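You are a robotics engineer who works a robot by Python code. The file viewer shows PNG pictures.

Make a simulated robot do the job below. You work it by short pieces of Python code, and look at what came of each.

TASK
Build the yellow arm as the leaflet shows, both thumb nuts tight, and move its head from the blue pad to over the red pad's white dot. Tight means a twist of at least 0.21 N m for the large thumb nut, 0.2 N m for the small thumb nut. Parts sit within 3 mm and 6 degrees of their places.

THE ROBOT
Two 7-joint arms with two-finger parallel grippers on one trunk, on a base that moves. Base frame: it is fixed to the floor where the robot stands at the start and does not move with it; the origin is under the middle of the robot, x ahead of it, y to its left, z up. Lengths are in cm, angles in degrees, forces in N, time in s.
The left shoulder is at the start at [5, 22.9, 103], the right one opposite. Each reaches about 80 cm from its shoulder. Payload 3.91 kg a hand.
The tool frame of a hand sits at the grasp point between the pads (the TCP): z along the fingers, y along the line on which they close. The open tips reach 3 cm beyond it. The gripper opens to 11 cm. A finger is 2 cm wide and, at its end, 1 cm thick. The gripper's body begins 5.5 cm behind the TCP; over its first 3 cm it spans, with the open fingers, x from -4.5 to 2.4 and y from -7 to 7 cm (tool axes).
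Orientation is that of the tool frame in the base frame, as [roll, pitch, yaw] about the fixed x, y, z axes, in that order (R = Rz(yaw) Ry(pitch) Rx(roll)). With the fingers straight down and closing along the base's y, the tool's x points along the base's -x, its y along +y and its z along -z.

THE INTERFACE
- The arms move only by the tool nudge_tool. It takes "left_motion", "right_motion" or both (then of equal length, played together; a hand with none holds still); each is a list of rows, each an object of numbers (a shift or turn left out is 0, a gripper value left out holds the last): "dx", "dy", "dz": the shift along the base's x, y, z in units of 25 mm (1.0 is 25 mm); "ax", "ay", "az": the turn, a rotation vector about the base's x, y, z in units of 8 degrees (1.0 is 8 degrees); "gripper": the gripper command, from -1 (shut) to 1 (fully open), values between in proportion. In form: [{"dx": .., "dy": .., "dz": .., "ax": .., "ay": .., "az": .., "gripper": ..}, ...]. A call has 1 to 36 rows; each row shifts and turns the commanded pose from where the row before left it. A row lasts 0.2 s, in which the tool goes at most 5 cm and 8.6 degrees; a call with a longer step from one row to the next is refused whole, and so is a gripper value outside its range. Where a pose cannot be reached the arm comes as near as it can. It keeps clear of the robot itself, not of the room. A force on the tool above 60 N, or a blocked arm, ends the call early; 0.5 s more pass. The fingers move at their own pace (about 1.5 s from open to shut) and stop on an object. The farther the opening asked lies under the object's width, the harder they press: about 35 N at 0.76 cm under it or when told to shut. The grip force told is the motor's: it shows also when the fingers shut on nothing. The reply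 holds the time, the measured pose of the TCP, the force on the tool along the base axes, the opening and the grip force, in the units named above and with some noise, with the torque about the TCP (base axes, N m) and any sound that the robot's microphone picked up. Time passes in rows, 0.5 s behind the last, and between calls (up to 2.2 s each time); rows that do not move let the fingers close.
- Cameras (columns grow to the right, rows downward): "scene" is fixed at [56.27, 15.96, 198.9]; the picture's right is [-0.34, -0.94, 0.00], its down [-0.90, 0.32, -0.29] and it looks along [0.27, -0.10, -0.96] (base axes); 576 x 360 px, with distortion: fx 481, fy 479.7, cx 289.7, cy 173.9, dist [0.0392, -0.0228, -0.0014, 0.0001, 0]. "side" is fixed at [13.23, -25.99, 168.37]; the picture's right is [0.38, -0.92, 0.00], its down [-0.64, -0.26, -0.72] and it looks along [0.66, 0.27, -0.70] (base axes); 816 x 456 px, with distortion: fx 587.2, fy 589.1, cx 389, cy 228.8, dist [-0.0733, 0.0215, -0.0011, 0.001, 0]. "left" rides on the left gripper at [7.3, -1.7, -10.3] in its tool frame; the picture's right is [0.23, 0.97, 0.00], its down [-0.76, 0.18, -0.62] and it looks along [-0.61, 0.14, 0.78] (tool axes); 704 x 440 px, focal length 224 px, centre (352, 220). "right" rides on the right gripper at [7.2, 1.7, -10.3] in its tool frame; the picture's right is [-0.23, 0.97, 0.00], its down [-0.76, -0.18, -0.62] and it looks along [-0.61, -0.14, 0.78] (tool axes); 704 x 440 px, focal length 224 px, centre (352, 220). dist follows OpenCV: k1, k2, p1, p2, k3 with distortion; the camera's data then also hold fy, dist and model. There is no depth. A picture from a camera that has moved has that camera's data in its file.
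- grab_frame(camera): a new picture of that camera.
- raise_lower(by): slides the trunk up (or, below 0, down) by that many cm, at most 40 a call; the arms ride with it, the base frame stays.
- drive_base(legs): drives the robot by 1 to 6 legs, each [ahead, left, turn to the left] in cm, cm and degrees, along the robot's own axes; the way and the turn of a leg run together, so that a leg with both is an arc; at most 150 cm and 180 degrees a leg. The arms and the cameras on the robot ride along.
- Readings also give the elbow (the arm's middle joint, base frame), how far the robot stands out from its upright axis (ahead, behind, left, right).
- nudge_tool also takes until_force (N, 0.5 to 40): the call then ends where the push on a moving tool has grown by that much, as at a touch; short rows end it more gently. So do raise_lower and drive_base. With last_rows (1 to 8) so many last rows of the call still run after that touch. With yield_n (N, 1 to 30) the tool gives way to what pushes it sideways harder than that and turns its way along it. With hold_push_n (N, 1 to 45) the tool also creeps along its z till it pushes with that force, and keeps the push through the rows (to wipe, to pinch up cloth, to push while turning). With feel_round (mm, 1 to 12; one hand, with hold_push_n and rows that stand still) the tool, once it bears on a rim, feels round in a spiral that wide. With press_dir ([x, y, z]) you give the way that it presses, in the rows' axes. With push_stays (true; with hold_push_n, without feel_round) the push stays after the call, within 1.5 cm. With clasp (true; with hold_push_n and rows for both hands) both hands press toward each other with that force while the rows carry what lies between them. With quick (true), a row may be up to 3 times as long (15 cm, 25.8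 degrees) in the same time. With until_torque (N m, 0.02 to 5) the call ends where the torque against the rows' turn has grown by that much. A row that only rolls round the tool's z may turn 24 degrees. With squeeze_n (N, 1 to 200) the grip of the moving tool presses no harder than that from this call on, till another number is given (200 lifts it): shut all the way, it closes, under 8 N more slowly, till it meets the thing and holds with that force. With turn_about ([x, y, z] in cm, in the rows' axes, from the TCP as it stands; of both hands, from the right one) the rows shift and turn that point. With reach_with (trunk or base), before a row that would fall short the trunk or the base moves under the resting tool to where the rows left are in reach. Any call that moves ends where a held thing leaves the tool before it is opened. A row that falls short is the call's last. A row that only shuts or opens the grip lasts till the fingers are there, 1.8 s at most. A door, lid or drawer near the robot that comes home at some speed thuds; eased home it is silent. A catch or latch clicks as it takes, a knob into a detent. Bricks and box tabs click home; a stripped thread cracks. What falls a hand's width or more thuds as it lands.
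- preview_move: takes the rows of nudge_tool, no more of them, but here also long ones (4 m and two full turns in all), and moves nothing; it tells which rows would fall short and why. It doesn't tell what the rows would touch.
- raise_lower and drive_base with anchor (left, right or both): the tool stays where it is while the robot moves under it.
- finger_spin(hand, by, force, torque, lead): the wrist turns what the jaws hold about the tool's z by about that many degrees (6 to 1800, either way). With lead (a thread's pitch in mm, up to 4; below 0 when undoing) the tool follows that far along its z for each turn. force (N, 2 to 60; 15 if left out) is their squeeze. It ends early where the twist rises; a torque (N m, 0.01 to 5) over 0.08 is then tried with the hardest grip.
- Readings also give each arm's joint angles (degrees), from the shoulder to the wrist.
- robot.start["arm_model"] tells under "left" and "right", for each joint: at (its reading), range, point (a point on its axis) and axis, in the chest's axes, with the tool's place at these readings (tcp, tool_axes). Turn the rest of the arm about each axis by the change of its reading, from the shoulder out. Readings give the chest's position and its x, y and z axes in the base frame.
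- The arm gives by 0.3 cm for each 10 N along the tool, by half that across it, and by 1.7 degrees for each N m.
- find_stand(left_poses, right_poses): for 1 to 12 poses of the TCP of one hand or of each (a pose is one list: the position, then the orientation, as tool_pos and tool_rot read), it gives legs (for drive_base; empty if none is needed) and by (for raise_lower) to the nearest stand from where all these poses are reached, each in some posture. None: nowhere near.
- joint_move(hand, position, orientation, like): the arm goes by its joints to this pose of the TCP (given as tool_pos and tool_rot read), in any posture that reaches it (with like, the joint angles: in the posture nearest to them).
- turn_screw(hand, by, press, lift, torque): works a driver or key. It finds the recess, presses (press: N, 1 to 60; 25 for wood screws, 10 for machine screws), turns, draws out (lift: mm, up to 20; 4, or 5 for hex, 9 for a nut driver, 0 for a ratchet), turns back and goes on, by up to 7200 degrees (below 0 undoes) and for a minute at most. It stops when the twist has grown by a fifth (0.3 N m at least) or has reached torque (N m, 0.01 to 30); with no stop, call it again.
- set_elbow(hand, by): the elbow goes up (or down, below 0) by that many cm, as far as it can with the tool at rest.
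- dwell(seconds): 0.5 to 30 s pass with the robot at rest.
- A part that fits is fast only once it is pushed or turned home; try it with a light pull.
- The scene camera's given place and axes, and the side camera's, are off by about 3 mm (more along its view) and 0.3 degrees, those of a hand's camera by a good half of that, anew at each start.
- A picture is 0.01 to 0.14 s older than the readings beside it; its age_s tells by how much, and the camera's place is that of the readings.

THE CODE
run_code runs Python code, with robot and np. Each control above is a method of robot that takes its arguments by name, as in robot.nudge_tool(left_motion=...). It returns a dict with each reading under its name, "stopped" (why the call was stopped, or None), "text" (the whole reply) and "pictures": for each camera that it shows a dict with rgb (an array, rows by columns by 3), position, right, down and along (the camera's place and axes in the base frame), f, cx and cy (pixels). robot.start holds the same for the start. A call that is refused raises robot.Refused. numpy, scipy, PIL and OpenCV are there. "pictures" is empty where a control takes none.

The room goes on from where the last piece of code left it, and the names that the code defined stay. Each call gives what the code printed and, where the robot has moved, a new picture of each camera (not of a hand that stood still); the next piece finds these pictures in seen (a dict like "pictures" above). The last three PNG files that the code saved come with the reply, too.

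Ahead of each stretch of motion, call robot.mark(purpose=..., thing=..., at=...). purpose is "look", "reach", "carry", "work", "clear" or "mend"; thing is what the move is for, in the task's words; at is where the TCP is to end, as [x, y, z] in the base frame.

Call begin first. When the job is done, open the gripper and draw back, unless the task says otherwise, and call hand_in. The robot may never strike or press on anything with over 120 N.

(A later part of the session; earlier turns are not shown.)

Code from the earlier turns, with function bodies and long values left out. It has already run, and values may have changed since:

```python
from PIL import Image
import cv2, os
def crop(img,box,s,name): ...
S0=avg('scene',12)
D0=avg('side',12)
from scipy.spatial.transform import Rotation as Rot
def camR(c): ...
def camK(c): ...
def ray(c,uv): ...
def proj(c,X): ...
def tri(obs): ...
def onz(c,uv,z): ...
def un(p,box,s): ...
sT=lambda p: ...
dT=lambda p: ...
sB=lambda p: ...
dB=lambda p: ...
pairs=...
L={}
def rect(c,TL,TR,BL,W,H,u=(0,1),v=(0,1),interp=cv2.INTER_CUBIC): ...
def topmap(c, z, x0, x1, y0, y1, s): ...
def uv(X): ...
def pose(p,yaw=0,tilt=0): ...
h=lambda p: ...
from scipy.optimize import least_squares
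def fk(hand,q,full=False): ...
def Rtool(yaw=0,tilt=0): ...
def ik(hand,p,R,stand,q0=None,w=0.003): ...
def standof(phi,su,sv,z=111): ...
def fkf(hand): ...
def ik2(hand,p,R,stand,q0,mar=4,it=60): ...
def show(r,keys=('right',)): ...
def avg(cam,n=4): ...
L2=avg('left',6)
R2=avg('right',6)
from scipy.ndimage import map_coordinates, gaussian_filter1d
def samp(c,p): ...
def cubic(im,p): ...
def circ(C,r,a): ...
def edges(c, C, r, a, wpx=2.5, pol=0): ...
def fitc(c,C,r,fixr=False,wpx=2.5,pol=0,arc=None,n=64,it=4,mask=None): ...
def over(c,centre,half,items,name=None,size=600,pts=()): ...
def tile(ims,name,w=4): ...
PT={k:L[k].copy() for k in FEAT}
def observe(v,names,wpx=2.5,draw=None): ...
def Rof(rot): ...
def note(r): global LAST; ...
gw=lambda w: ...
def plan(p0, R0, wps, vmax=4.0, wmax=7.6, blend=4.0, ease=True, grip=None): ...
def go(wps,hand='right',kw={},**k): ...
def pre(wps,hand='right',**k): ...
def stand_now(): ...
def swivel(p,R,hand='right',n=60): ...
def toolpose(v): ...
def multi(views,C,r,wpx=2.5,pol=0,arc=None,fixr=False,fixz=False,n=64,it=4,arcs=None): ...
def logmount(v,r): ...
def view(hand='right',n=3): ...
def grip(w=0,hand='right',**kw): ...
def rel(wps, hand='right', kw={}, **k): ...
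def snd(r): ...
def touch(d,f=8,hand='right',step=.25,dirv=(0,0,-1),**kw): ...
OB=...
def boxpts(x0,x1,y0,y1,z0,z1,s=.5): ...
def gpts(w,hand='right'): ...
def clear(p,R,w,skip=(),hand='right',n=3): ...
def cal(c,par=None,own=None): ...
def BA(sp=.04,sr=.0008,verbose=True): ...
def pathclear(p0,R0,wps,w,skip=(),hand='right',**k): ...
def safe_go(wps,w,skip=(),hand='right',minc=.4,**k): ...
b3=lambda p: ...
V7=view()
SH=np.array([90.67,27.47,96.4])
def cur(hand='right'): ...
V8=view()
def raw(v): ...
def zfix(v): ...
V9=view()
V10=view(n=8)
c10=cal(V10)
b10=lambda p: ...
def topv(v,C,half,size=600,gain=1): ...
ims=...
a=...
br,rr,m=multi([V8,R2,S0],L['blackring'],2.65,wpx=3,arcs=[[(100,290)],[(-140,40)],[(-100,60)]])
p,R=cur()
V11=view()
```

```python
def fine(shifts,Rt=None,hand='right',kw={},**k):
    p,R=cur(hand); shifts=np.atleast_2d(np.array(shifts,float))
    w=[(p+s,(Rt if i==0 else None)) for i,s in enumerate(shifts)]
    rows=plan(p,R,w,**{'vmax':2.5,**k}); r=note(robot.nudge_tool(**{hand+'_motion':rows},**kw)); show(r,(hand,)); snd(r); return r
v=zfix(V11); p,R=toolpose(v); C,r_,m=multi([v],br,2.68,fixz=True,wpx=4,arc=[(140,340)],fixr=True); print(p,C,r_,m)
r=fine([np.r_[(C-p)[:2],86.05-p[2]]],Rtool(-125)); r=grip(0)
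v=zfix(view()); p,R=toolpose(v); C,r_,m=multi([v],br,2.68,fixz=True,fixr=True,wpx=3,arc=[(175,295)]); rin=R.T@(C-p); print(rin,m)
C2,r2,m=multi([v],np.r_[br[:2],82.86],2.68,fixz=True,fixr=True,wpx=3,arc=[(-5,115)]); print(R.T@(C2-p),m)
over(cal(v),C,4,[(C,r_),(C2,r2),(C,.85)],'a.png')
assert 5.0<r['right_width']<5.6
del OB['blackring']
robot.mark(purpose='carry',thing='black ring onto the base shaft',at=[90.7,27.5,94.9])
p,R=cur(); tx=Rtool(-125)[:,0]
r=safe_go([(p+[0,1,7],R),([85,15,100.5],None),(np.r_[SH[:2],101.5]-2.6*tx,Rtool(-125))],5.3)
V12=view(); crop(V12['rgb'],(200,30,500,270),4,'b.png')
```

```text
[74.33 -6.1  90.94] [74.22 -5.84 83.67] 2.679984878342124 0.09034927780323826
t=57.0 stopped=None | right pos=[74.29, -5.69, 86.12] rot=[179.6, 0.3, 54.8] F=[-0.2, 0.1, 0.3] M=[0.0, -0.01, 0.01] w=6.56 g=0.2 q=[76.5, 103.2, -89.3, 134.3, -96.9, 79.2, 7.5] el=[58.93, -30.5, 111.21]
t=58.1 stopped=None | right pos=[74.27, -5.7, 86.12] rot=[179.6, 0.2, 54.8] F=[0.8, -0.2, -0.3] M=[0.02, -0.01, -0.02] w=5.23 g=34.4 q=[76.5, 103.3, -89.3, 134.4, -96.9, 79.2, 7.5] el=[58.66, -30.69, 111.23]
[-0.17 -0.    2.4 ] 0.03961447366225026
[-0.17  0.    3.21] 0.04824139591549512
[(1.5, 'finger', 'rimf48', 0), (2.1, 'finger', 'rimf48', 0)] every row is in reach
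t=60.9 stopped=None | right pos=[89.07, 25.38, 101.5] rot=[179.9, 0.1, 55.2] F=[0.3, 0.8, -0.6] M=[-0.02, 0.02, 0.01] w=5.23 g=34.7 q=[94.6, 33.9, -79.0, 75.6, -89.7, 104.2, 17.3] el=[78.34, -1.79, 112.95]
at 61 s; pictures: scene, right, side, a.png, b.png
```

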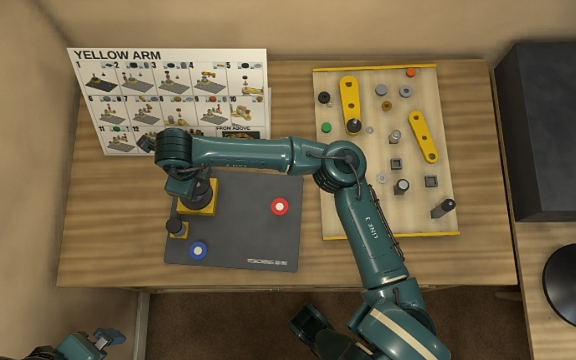

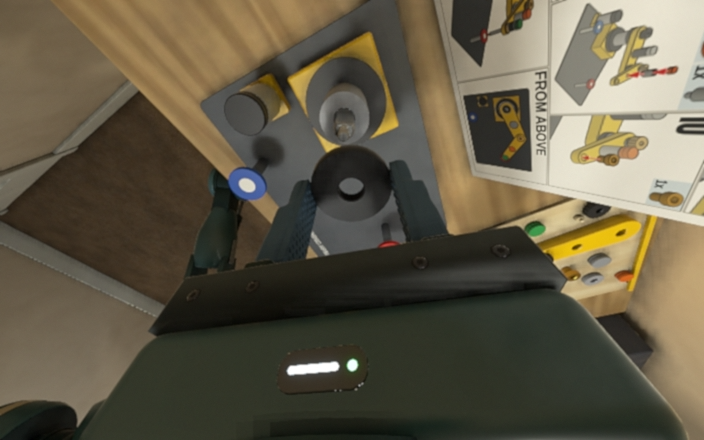

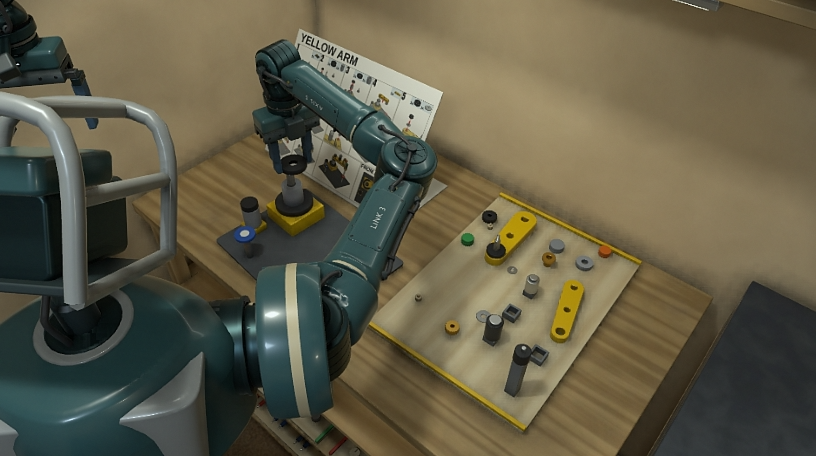

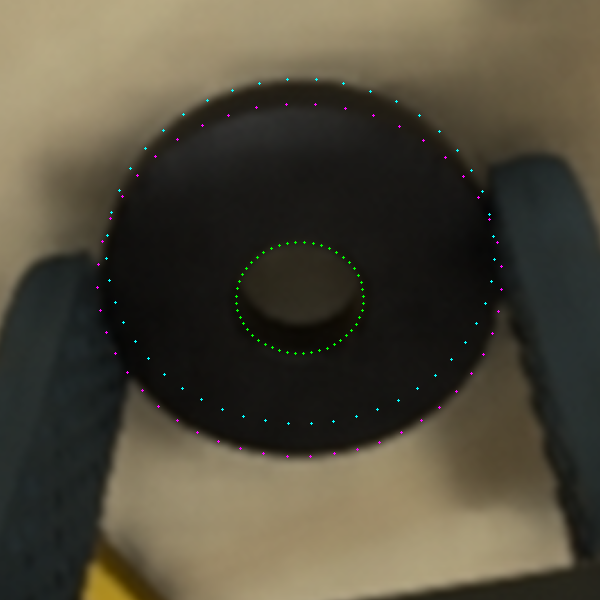

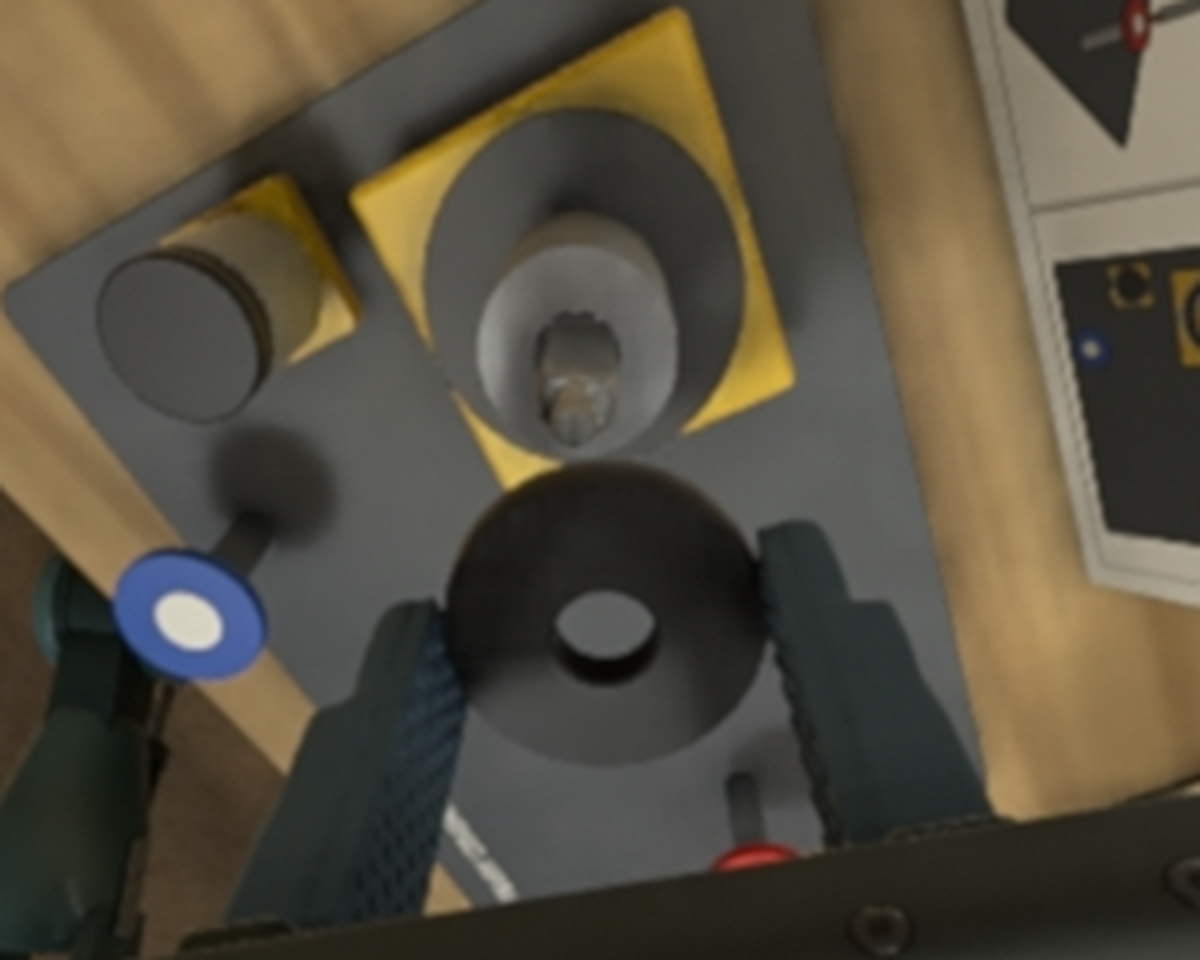

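```python
observe(V12,['blue'],wpx=3)
v=zfix(V12); p,R=toolpose(v)
Cd,rd,m=multi([v],[90.67,27.45,87.46],4,fixz=True,wpx=3); print('disc',Cd,rd,m)
print('spacer top',multi([V12,avg('side',3)],[90.67,27.45,91.75],2.07,wpx=3))
Cs,rs_,m=multi([v],[90.67,27.45,91.75],2.07,fixz=True,wpx=3); print('spacer',Cs,rs_,m)
C,r_,m=multi([v],p+R@rin,2.68,fixz=True,fixr=True,wpx=3,arc=[(175,295)]); print(C,R.T@(C-p),m)
C2,r2,m=multi([v],p+R@(rin+[0,0,.81]),2.68,fixz=True,fixr=True,wpx=3,arc=[(-5,115)]); print(C2,R.T@(C2-p),m)
d=(Cd-(C+C2)/2)[:2]; print(d,C2[2])
r=rel([np.r_[d,-.5],np.r_[d,97.0-C2[2]]],vmax=2,blend=.5)
r=touch(6,7,step=.5)
```

```text
disc [90.69 27.51 87.46] 3.9872539391345025 0.09105831505675707
spacer top (array([90.6 , 27.49, 91.96]), np.float64(2.086414240158913), 0.11452849868666048)
spacer [90.55 27.46 91.75] 2.113291561619734 0.07272013031127222
[89.05 25.34 99.08] [-0.2  -0.03  2.4 ] 0.09305325685102764
[89.1  25.33 98.27] [-0.18  0.01  3.21] 0.13093913084899647
[1.61 2.18] 98.27281558115085
t=62.1 stopped=None | right pos=[90.9, 27.75, 100.15] rot=[179.9, 0.1, 55.2] F=[-0.4, 0.5, -0.7] M=[0.01, -0.03, 0.0] w=5.23 g=34.8 q=[94.5, 28.7, -79.9, 66.7, -91.3, 102.9, 13.4] el=[78.28, 1.05, 112.55]
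t=65.1 stopped=stopped in row 12 (right hand): the force on the tool changed by as much as was asked; the commanded pose now lies on the row's line, as far along as the tool got | right pos=[90.64, 27.55, 95.3] rot=[-180.0, 0.2, 55.2] F=[-4.8, -1.9, 0.4] M=[-0.02, 0.06, 0.02] w=5.23 g=34.7 q=[89.8, 29.9, -81.2, 69.1, -93.2, 98.3, 14.2] el=[78.6, 0.49, 110.14]
   >> stopped in row 12 (right hand): the force on the tool changed by as much as was asked; the commanded pose now lies on the row's line, as far along as the tool got
at 65 s; pictures: scene, right, side
```

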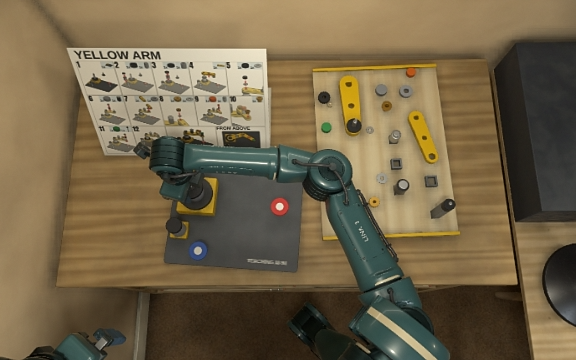

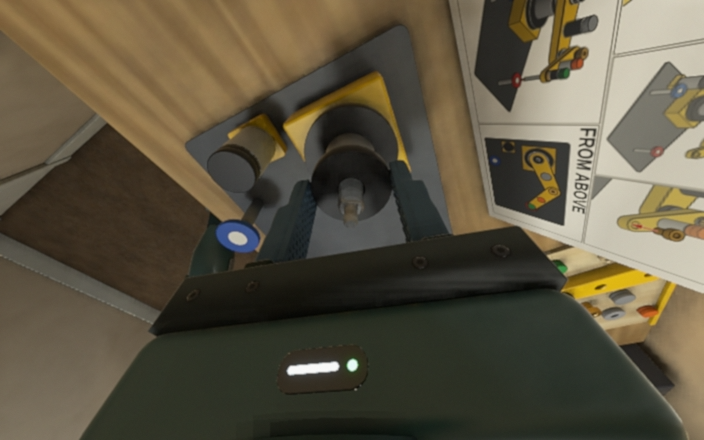

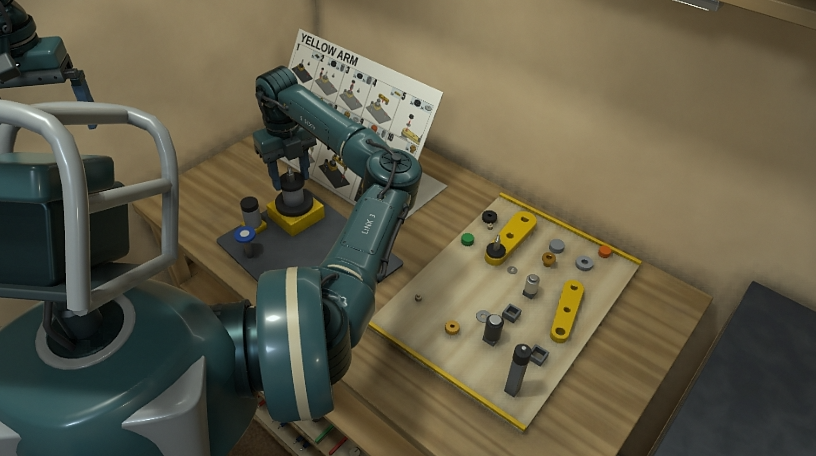

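```python
OB['spacer']=(*SH[:2],2.7,92.8); SH=np.array([90.62,27.47,96.5])
PT['L1hole']=L['L1hole'].copy()
E1,r1,m=multi([V8,D0,S0],L['L1disc'],1.9,wpx=3,arcs=[[(-100,30)],[(-60,60)],[(-60,60)]]); print(E1,r1,m,L['L1disc'],L['L1hole'],PT['L1mid'])
dv=(L['L1disc']-L['L1hole'])[:2]; a1=np.degrees(np.arctan2(dv[1],dv[0])); print(a1,np.linalg.norm(dv)); dv=np.r_[dv/np.linalg.norm(dv),0]
G1=L['L1hole']+1.3*dv; print(G1,clear(np.r_[G1[:2],86.15],Rtool(a1-180),6.0,['L1_']))
robot.mark(purpose='clear',thing='black ring',at=[90.6,27.5,101])
r=grip(6.2); p,R=cur()
robot.mark(purpose='reach',thing='long yellow link (step 4)',at=[float(G1[0]),float(G1[1]),86.2])
W=[(p+[0,0,7],R),([88,12,101],None),(G1+2*dv+[0,2,11],Rtool(a1-180)),(np.r_[G1[:2],91],None)]
_=pre(W+[(np.r_[G1[:2],86.15],None)],blend=3)
r=safe_go(W,6.2,['spacer'],blend=3)
V13=view(); crop(V13['rgb'],(150,0,550,280),3.5,'a.png')
```

```text
[ 94.68 -15.13  85.59] 1.871784430171458 0.06983212981611941 [ 94.61 -15.1   85.64] [106.16 -18.37  84.84] [100.21 -16.66  84.78]
164.1722427755771 12.002708820556016
[104.91 -18.02  84.84] [(1.1, 'finger', 'blacknut'), (2.3, 'finger', 'peg2'), (2.5, 'finger', 'greycap')]
t=66.0 stopped=None | right pos=[90.63, 27.54, 95.3] rot=[-180.0, 0.2, 55.2] F=[-0.3, 0.4, -0.2] M=[0.01, -0.01, 0.0] w=6.22 g=0.0 q=[89.8, 30.0, -81.2, 69.4, -93.2, 98.3, 14.3] el=[78.56, 0.47, 110.35]
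21 every row is in reach
[(2.2, 'finger', 'shaft', 1), (2.3, 'finger', 'shaft', 0)] every row is in reach
t=70.3 stopped=None | right pos=[104.95, -17.92, 91.08] rot=[-179.9, 0.0, 164.2] F=[-0.8, 0.0, -0.7] M=[-0.01, 0.04, 0.0] w=6.22 g=0.1 q=[85.5, 61.8, -79.9, 32.2, -96.4, 91.5, -163.8] el=[74.75, -16.22, 109.59]
at 70 s; pictures: scene, right, side, a.png
```

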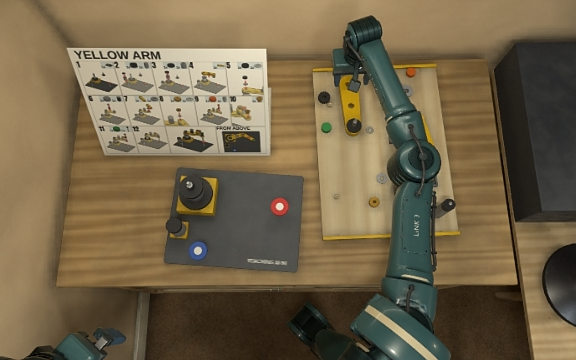

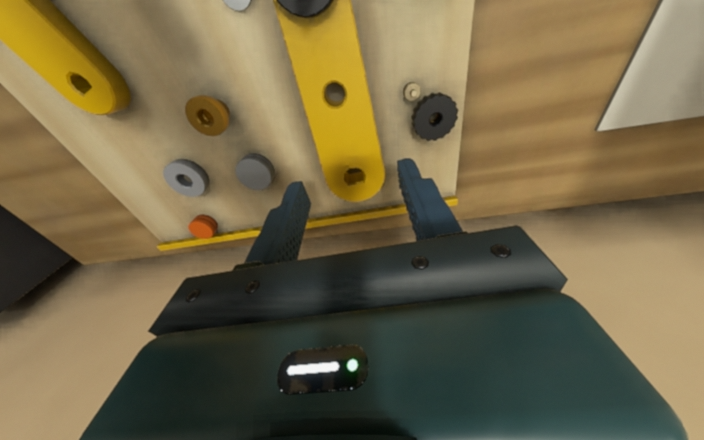

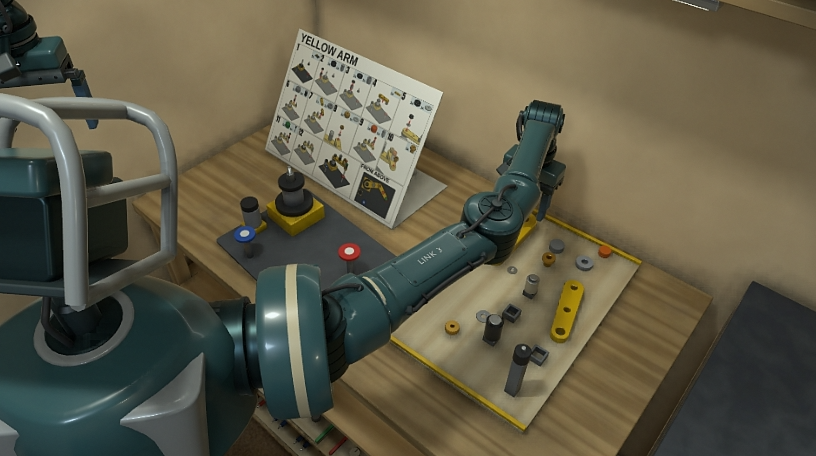

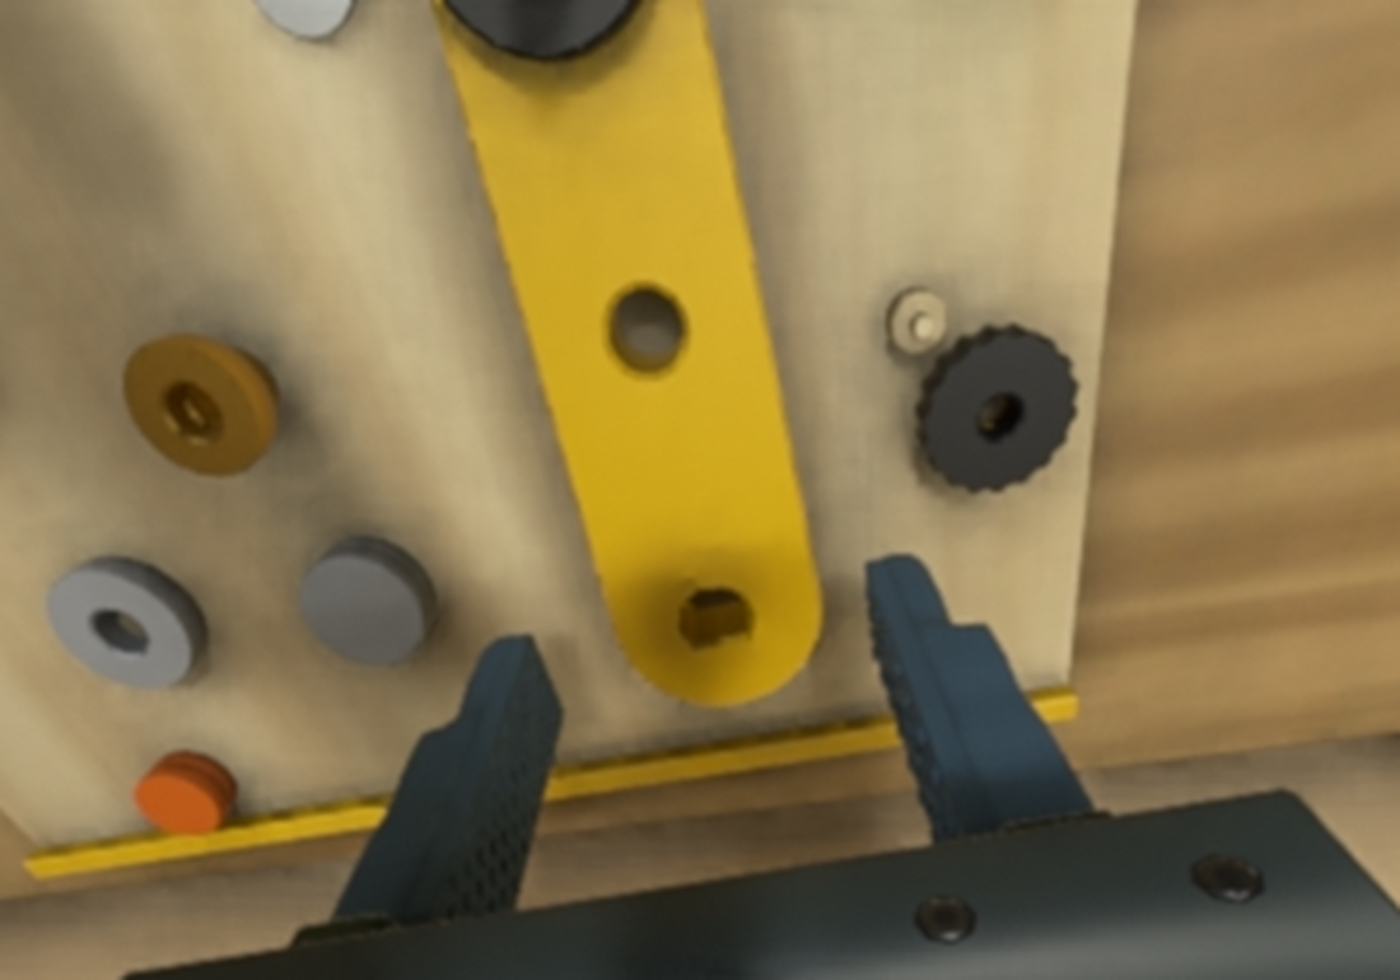

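```python
def edges_gen(c,P,Pout,wpx=2.5,pol=0,Pt=None):
    P0=proj(c,P); T=proj(c,Pt)-P0; N=np.stack([T[:,1],-T[:,0]],1); N/=np.linalg.norm(N,axis=1)[:,None]; N*=np.sign(np.sum(N*(proj(c,Pout)-P0),1))[:,None]
    s=np.arange(-wpx-1,wpx+1.01,0.2); I=samp(c,P0[:,None]+s[None,:,None]*N[:,None]); G=gaussian_filter1d(I,2,axis=1,order=1)*5
    g=np.linalg.norm(G,axis=2) if isinstance(pol,int) else np.clip(G@np.array(pol,float),0,None)
    ok=np.abs(s)<=wpx; pk=np.zeros_like(g,bool); pk[:,1:-1]=(g[:,1:-1]>=g[:,:-2])&(g[:,1:-1]>=g[:,2:])
    i=np.clip(np.argmax(g*pk*ok*np.exp(-.5*(s/wpx)**2),1),1,len(s)-2); j=np.arange(len(P)); y0,y1,y2=g[j,i-1],g[j,i],g[j,i+1]
    E=P0+(s[i]+np.clip(.5*(y0-y2)/np.minimum(y0-2*y1+y2,-1e-6),-1,1)*.2)[:,None]*N; H,W=c['rgb'].shape[:2]
    return E,N,y1*pk[j,i]*((E[:,0]>2)&(E[:,0]<W-3)&(E[:,1]>2)&(E[:,1]<H-3))
def outline(Ln,ra,rb,xr=(-9,99),sides=(1,-1),holes=()):
    P=[];N=[]; b=np.arcsin((ra-rb)/Ln)
    for sg in sides:
        n=np.array([np.sin(b),sg*np.cos(b)])
        for t in np.linspace(0,1,30): P.append(np.array([t*Ln,0])+n*(ra+(rb-ra)*t)); N.append(n)
        for a in np.linspace(np.pi/2-b,np.pi,14)[1:]: n=np.array([np.cos(a),sg*np.sin(a)]); P.append(n*ra); N.append(n)
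        for a in np.linspace(0,np.pi/2-b,14)[:-1]: n=np.array([np.cos(a),sg*np.sin(a)]); P.append(np.array([Ln,0])+n*rb); N.append(n)
    return np.array(P),np.array(N)
def linkR(x): return Rot.from_euler('ZYX',[x[3],x[4],x[5]],degrees=True).as_matrix()
def fitlink(v,x0,Ln,free=(0,1,3),sel=None,wpx=3,pol=(-.4,-.2,1),extra=None):
    # x: hole x,y,z (top face), yaw, pitch, roll, ra, rb
    c_=cal(v); x=np.array(x0,float); free=list(free)
    def pts(x):
        P,N=outline(Ln,x[6],x[7]); R=linkR(x); return np.c_[P,0*P[:,0]]@R.T+x[:3],np.c_[N,0*N[:,0]]@R.T,P,R
    X,Nn,P2,R=pts(x); m=np.ones(len(X),bool) if sel is None else sel(P2)
    for k in range(4):
        X,Nn,_,R=pts(x); X=X[m];Nn=Nn[m]; E,N,st=edges_gen(c_,X,X+.01*Nn,wpx if k<2 else 1.5,pol,X+.01*np.cross(Nn,R[:,2])); w=np.clip(st/max(np.percentile(st,50),1e-3),0,1)*(st>3)
        def f(y):
            z=x.copy(); z[free]=y; return w*np.sum((proj(c_,pts(z)[0][m])-E)*N,1)
        s=least_squares(f,x[free],loss='cauchy',f_scale=.3); x[free]=s.x
    return x,float(np.median(np.abs(s.fun[w>.3]))),pts(x)[0]
observe(V13,['L1mid','greyring'],wpx=3,draw='b.png'); _=BA()
v=zfix(V13); p,R=toolpose(v)
x1,m,X=fitlink(v,[106.16,-18.37,84.8,164.2,0,0,2.3,2.0],12,free=(0,1,3,6,7),sel=lambda P:P[:,0]<10); print(x1,m,p)
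Cm,rm,m=multi([v],PT['L1mid'],.73,fixz=True); print(Cm,rm,linkR(x1).T@(Cm-x1[:3]))
over(cal(v),x1[:3]+4*dv,8,[X,(x1[:3],.8),(Cm,rm)],'a.png',900)
```

```text
L1mid True [ 0.03 -0.07  0.  ] 0.71 0.84
greyring True [0.   0.02 0.  ] 0.62 0.89
scene [ 0.1  -0.09 -0.15] [-0.04 -0.01  0.15] sd [0.1  0.1  0.05] [0.22 0.21 0.14]
side [ 0.09 -0.04 -0.27] [-0.08 -0.01 -0.44] sd [0.1  0.08 0.04] [0.16 0.2  0.12]
left [-0.02 -0.08 -0.22] [-0.01 -0.13  0.06] sd [0.11 0.12 0.09] [0.09 0.12 0.13]
right [-0.03  0.02  0.1 ] [ 0.07 -0.01 -0.16] sd [0.05 0.04 0.04] [0.02 0.08 0.1 ]
own rms [0.02 0.03 0.02] [0.02 0.03 0.03]
med 0.06 [(0.18, 'side', None, 'yellownut'), (0.16, 'side', None, 'L1mid'), (0.15, 'scene', None, 'yellownut'), (0.15, 'scene', None, 'L2end'), (0.14, 'right', 20.2, 'red')]
{'red': [80.4, 9.82, 89.13], 'blue': [77.01, 30.66, 89.14], 'sock': [84.35, 34.1, 84.06], 'bigsp': [84.76, -13.18, 87.11], 'yellownut': [74.75, -12.6, 84.25], 'L2mid': [85.87, -30.89, 84.29], 'L2end': [80.68, -30.66, 84.26], 'L1mid': [100.25, -16.7, 84.7], 'greyring': [99.69, -32.1, 83.69], 'blkmotor': [75.63, -19.63, 88.47], 'brass': [97.08, -25.25, 84.89], 'L1hole': [106.16, -18.37, 84.84]}
[106.1  -18.4   84.8  164.16   0.     0.     2.44   1.98] 0.057826401884362805 [104.94 -18.09  91.03]
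[100.24 -16.74  84.7 ] 0.7129217332127814 [ 6.09  0.   -0.1 ]
at 70 s; pictures: b.png, a.png
```

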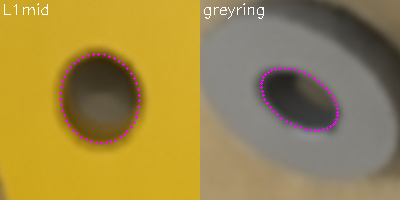

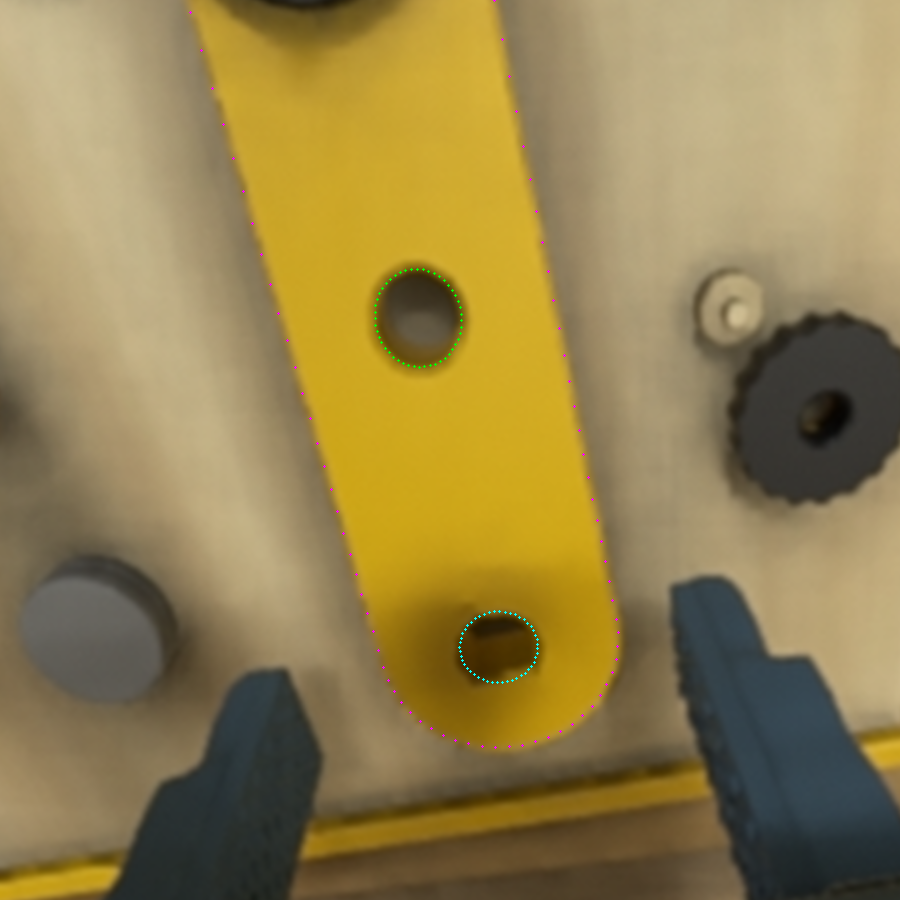

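```python
g=x1[:3]+1.2*linkR(x1)[:,0]
r=rel([np.r_[(g-p)[:2],86.15-p[2]]],vmax=2.5); r=grip(0)
v=zfix(view()); p,R=toolpose(v); sel1=lambda P:(P[:,0]<8)&((P[:,0]>3.2)|(P[:,0]<-1.3))
xg,m,X=fitlink(v,x1,12,free=(0,1,3),sel=sel1); print(xg,m,p,R.T@(xg[:3]-p),Rot.from_matrix(R.T@linkR(xg)).as_euler('ZYX',degrees=True))
hin=R.T@(xg[:3]-p); Rin=R.T@linkR(xg); a=over(cal(v),xg[:3]+2*dv,7,[X,(xg[:3],.8)],size=700)
robot.mark(purpose='carry',thing='long yellow link onto the base shaft',at=[89.6,26.8,96.0])
r=rel([[-1,.3,7]],vmax=2.5)
v=zfix(view()); p,R=toolpose(v); x0=np.r_[p+R@hin,Rot.from_matrix(R@Rin).as_euler('ZYX',degrees=True),x1[6:]]
xh,m,X=fitlink(v,x0,12,free=(0,1,2,3,4),sel=sel1,wpx=4); print(x0,xh,m,R.T@(xh[:3]-p))
b=over(cal(v),xh[:3]+2*dv,7,[X,(xh[:3],.8)],size=700); tile([a,b],'a.png')
```

```text
t=71.5 stopped=None | right pos=[105.04, -17.8, 86.06] rot=[-179.9, 0.1, 164.2] F=[0.4, -0.4, 0.1] M=[0.04, -0.01, 0.0] w=6.22 g=0.1 q=[78.9, 60.0, -79.3, 29.3, -93.7, 85.6, -164.9] el=[75.11, -15.41, 107.28]
t=72.5 stopped=None | right pos=[105.04, -17.75, 86.09] rot=[-179.9, 0.1, 164.2] F=[0.1, -0.6, 0.6] M=[-0.01, 0.01, 0.02] w=4.9 g=35.1 q=[78.9, 60.1, -79.3, 29.4, -93.7, 85.7, -164.8] el=[75.05, -15.63, 107.55]
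[106.17 -18.17  84.8  164.51   0.     0.     2.44   1.98] 0.13883849405932505 [105.14 -17.89  86.06] [-1.07  0.01  1.26] [ -0.33   0.12 179.84]
t=73.8 stopped=None | right pos=[103.84, -17.5, 93.09] rot=[-179.8, 0.2, 164.2] F=[-0.8, 0.6, -1.6] M=[-0.03, -0.12, -0.03] w=4.9 g=35.0 q=[87.0, 65.8, -79.0, 40.7, -97.3, 94.3, -159.3] el=[74.12, -17.92, 110.29]
[105.01 -17.91  91.83 164.59   0.06   0.03   2.44   1.98] [105.04 -17.9   91.77 165.08   0.68   0.03   2.44   1.98] 0.054765628375157555 [-1.09  0.03  1.32]
at 74 s; pictures: scene, right, side, a.png
```

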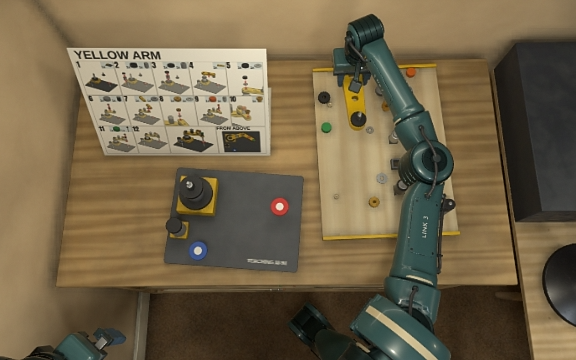

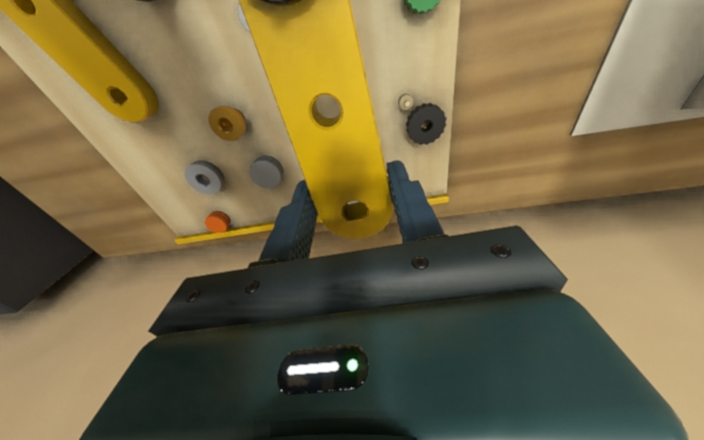

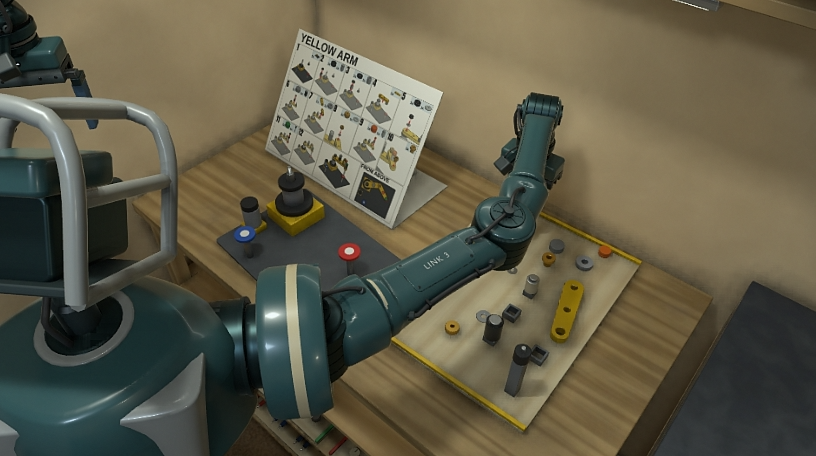

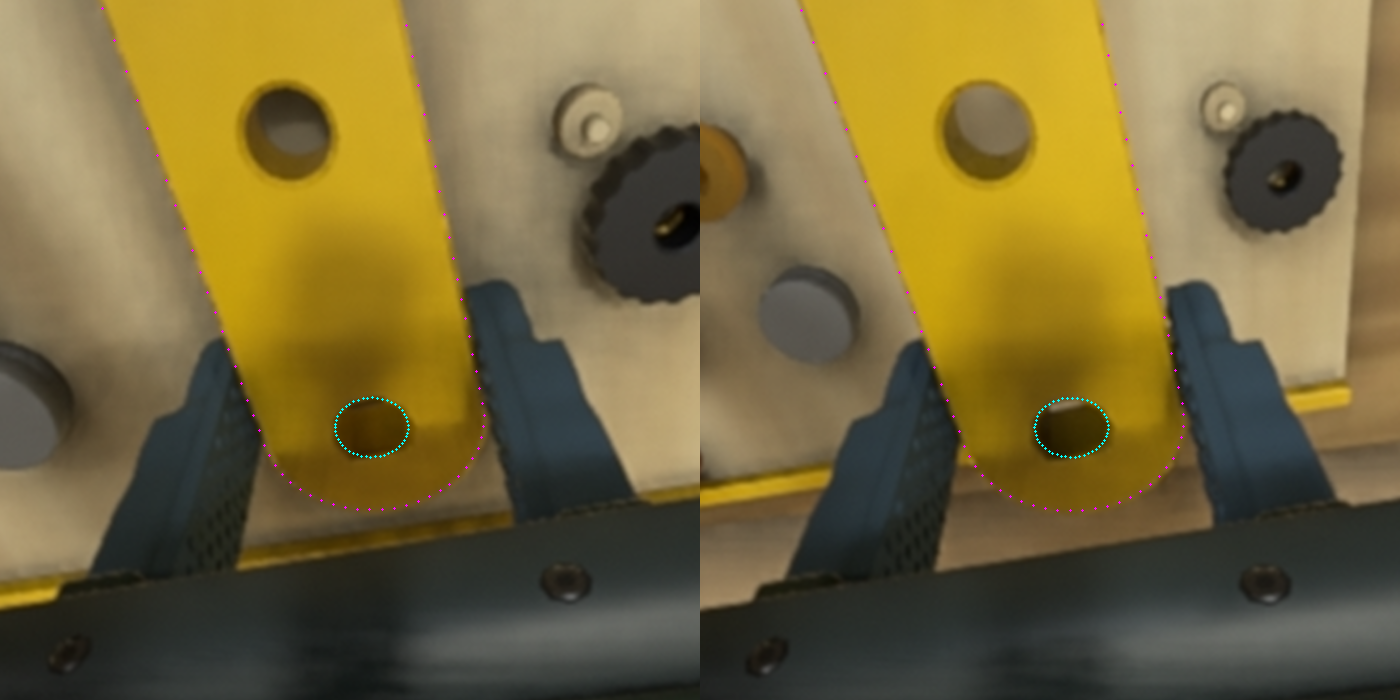

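```python
hin=R.T@(xh[:3]-p); Rin=R.T@linkR(xh)
for k in [k for k in OB if k.startswith('L1')]: del OB[k]
Rt=Rot.from_euler('z',215,degrees=True).as_matrix()@Rin.T; pt=np.r_[SH[:2],99.6]-Rt@hin; print(pt,Rot.from_matrix(Rt).as_euler('xyz',degrees=True))
p,R=cur()
r=safe_go([(np.array([99,-12,99]),None),([90,12,102],None),(pt+[0,-2,1],Rt),(pt,None)],4.9,blend=4)
V14=view(); crop(V14['rgb'],(150,0,600,280),3.2,'a.png')
D2=avg('side',3); S2=avg('scene',3); L3=view('left',3)
print('cap0',multi([V9,V12,V10],[84.33,34.08,90.0],1.76,wpx=3)); print('disc',multi([V7,V9,V12,L2],[90.65,27.47,87.5],4,wpx=3))
```

```text
[ 89.74  26.85 100.93] [-179.83   -0.5  -145.83]
[(2.1, 'finger', 'shaft', 14), (2.2, 'finger', 'shaft', 13)] every row is in reach
t=77.3 stopped=None | right pos=[89.92, 26.85, 100.99] rot=[179.9, -0.8, -145.7] F=[0.1, -0.1, -0.5] M=[0.03, -0.04, -0.01] w=4.9 g=35.0 q=[95.6, 30.6, -81.1, 70.1, -88.9, 103.1, -143.8] el=[78.27, 0.26, 113.71]
cap0 (array([84.37, 34.11, 90.21]), np.float64(1.7303051349691425), 0.2277139626910528)
disc (array([90.67, 27.47, 87.46]), np.float64(3.985996792799045), 0.1338232280751269)
at 77 s; pictures: scene, right, side, a.png
```

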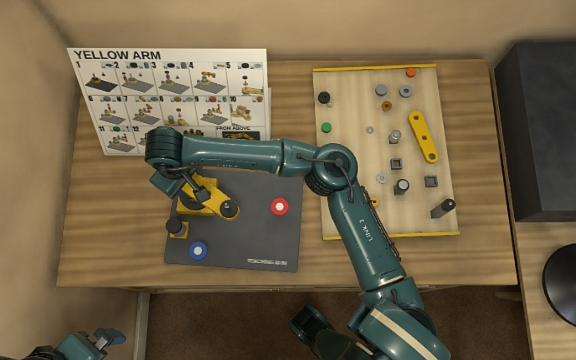

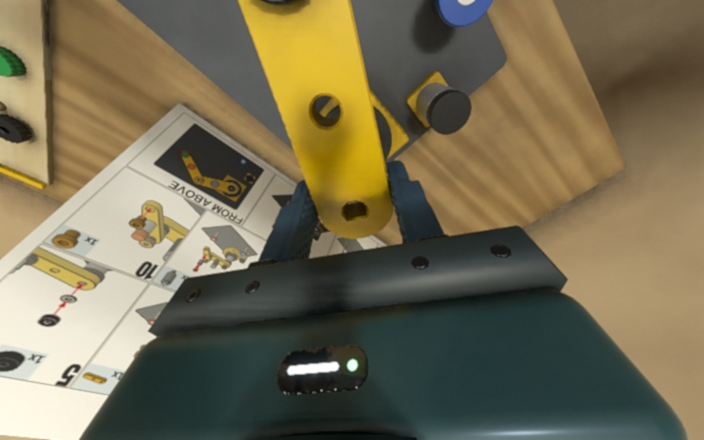

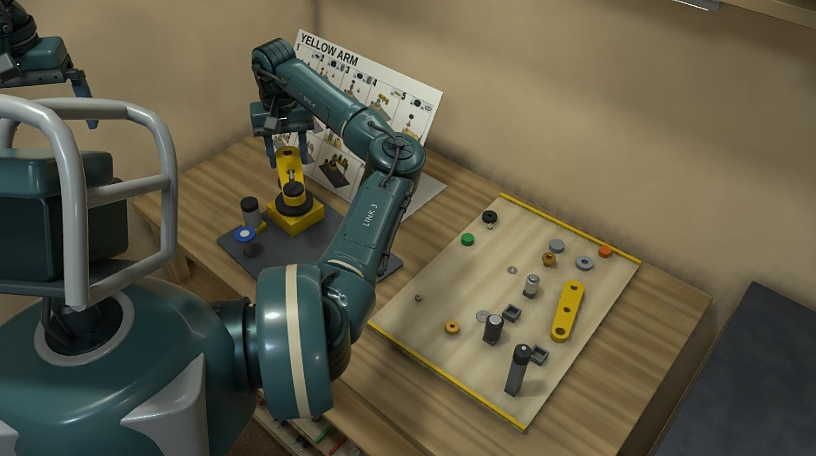

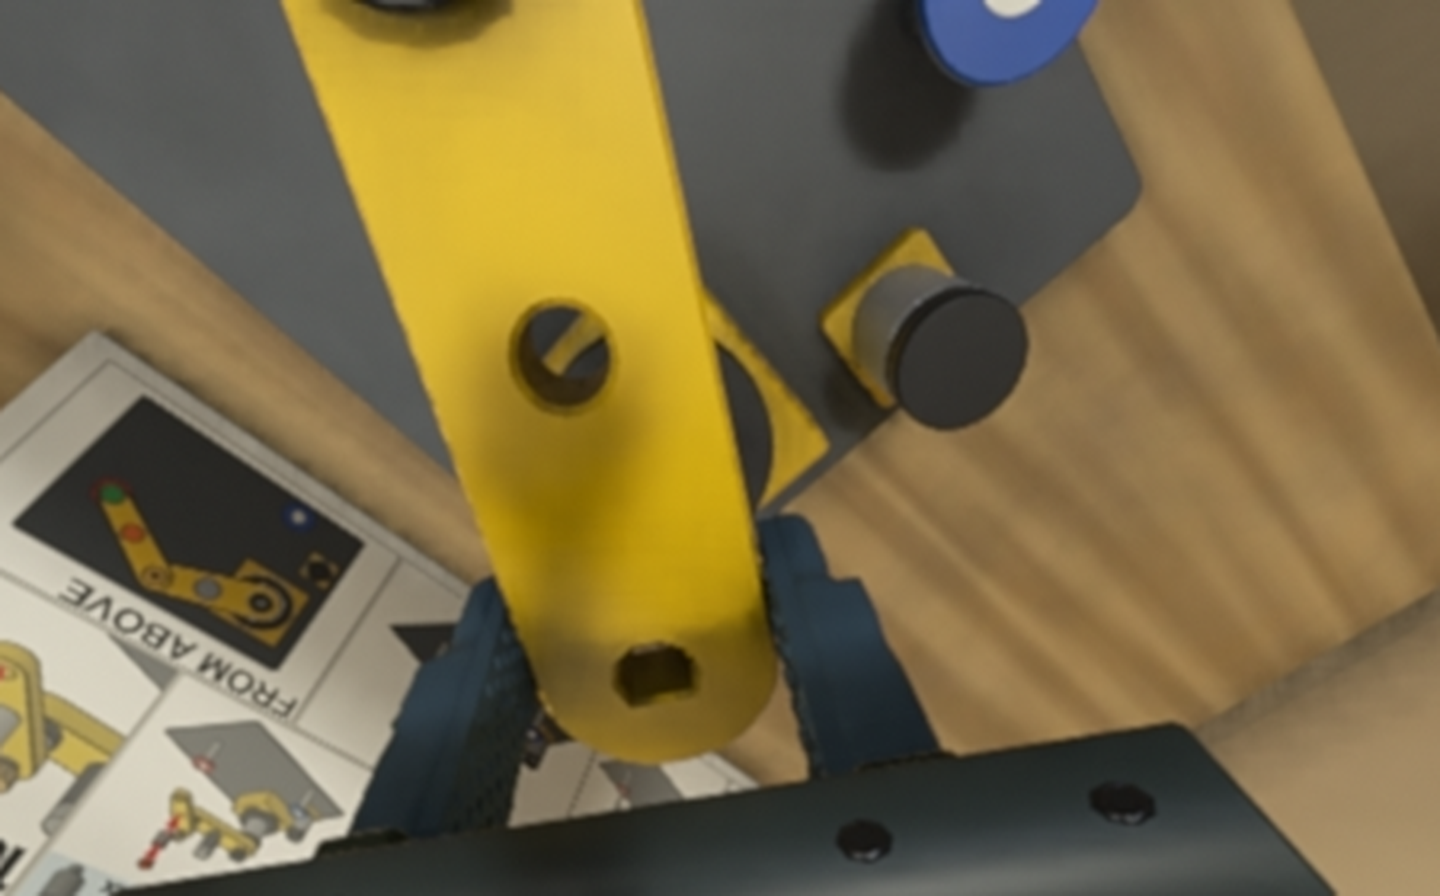

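```python
v=zfix(V14); p,R=toolpose(v); x0=np.r_[p+R@hin,Rot.from_matrix(R@Rin).as_euler('ZYX',degrees=True),x1[6:]]
xh,m,X=fitlink(v,x0,12,free=(0,1,2,3,4),sel=sel1,wpx=4); print(x0,xh,m,R.T@(xh[:3]-p))
for vv in (V9,V10,V12):
    w_=raw(vv); print('cap',multi([w_],[84.36,34.1,90.1],1.76,fixz=True,wpx=3)[:2],'blue',multi([w_],PT['blue'],.9,fixz=True)[0],'disc',multi([w_],[90.67,27.47,87.46],4,fixz=True,fixr=True,wpx=3)[0])
Cc,rc,m=multi([v],[84.36,34.1,90.1],1.76,fixz=True,wpx=3); print(Cc,rc,m)
Cb,rb,m=multi([v],PT['blue'],.9,fixz=True,fixr=True,wpx=2,arc=[(-40,100)]); print(Cb,rb,m)
Cd,rd,m=multi([v],[90.67,27.47,87.46],4,fixz=True,fixr=True,wpx=2,arc=[(85,150)]); print(Cd,rd,m)
over(cal(v),[85,31,90],13,[X,(Cc,rc),(Cb,rb),(Cd,rd)],'a.png',1000)
tile([over(cal(x),[88,26,97],9,[X,(np.r_[SH[:2],96.5],.4),(xh[:3],.8)],size=520) for x in (D2,S2,L3)],'b.png')
```

```text
[  90.76   27.5    99.68 -144.9    -0.23   -0.29    2.44    1.98] [  90.83   27.56   99.64 -144.98   -1.     -0.29    2.44    1.98] 0.07687777873913874 [-1.18  0.03  1.36]
cap (array([84.29, 34.03, 90.1 ]), np.float64(1.7453222247257978)) blue [76.97 30.54 89.14] disc [90.63 27.36 87.46]
cap (array([84.25, 34.1 , 90.1 ]), np.float64(1.727476529269929)) blue [76.95 30.66 89.14] disc [90.56 27.51 87.46]
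cap (array([84.35, 34.18, 90.1 ]), np.float64(1.76058642629835)) blue [77.05 30.73 89.14] disc [90.7  27.52 87.46]
[84.28 34.12 90.1 ] 1.749289015039099 0.13566328825284288
[76.98 30.74 89.14] 0.8999999188370312 0.0
[90.63 27.48 87.46] 4.000000107998508 0.04201773096492793
at 77 s; pictures: a.png, b.png
```

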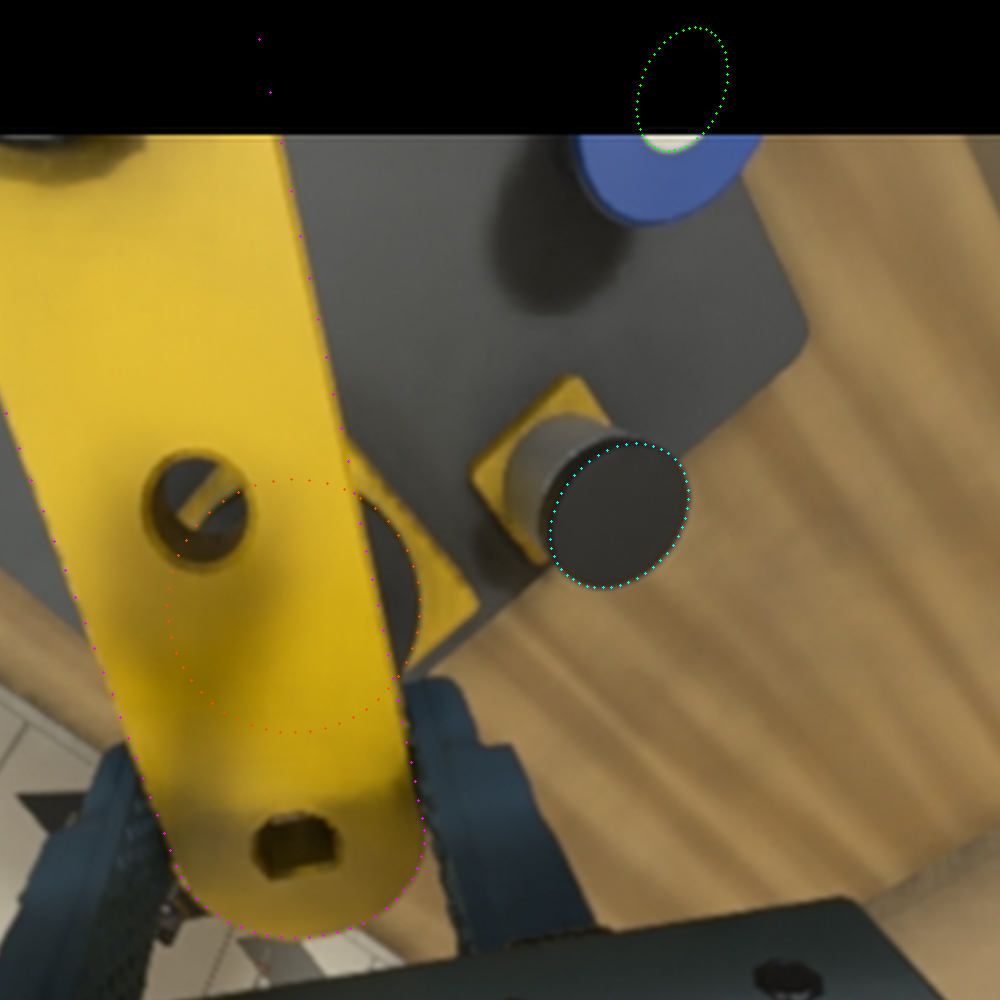

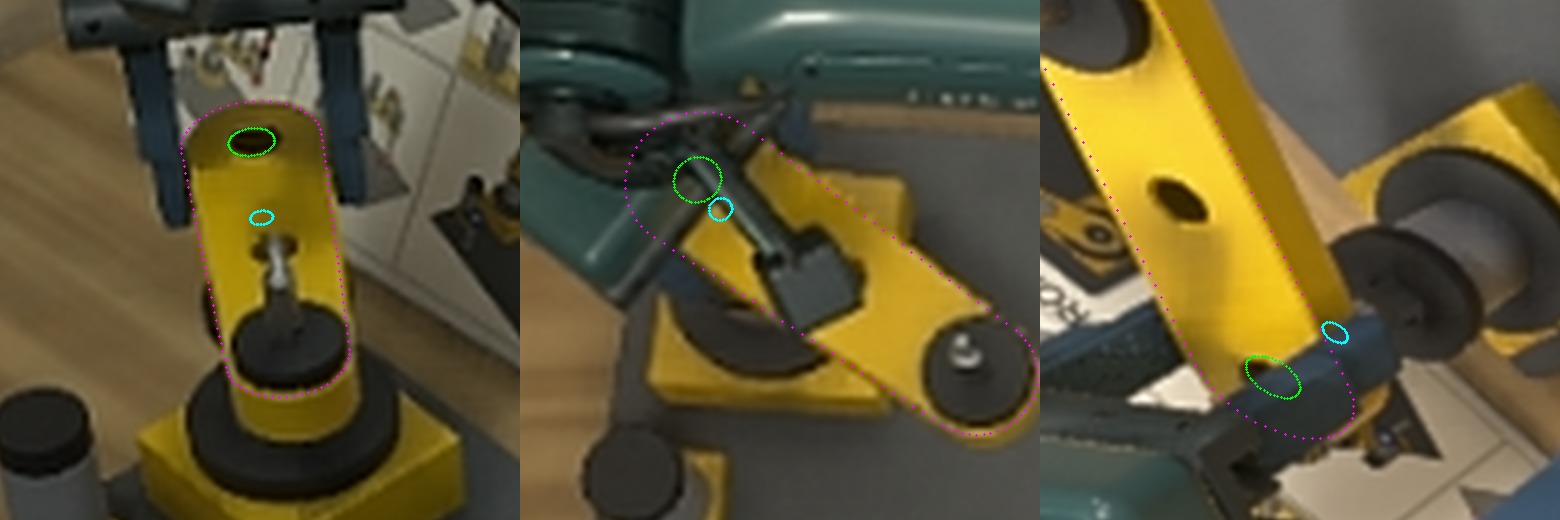

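```python
e0=xh[:3]+12*linkR(xh)[:,0]
Ee,re_,m=multi([D2,S2,L3],e0+[0,0,.8],1.87,wpx=2.5,fixr=True); print(e0,Ee,m)
S3=S2; print('on tray, same method',multi([D0,S0],[94.6,-15.1,85.6],1.87,wpx=2.5,fixr=True))
for x in (D2,S2,L3): print(fitlink(x,xh,12,free=(2,) if x is D2 else (0,1),sel=lambda P:P[:,0]<7)[:2])
tile([over(cal(x),Ee,4,[(Ee,re_)],size=400) for x in (D2,S2,L3)],'a.png')
```

```text
[81.01 20.67 99.84] [ 81.07  20.6  100.68] 0.15803434842666647
on tray, same method (array([ 94.61, -15.13,  85.58]), np.float64(1.8700329548724617), 0.13053560704903167)
(array([  90.83,   27.56,   99.64, -144.98,   -1.  ,   -0.29,    2.44,    1.98]), 0.24529461833724214)
(array([  90.7 ,   27.52,   99.64, -144.98,   -1.  ,   -0.29,    2.44,    1.98]), 0.35304911092559765)
(array([  90.76,   27.53,   99.64, -144.98,   -1.  ,   -0.29,    2.44,    1.98]), 0.25277472347817276)
at 77 s; pictures: a.png
```

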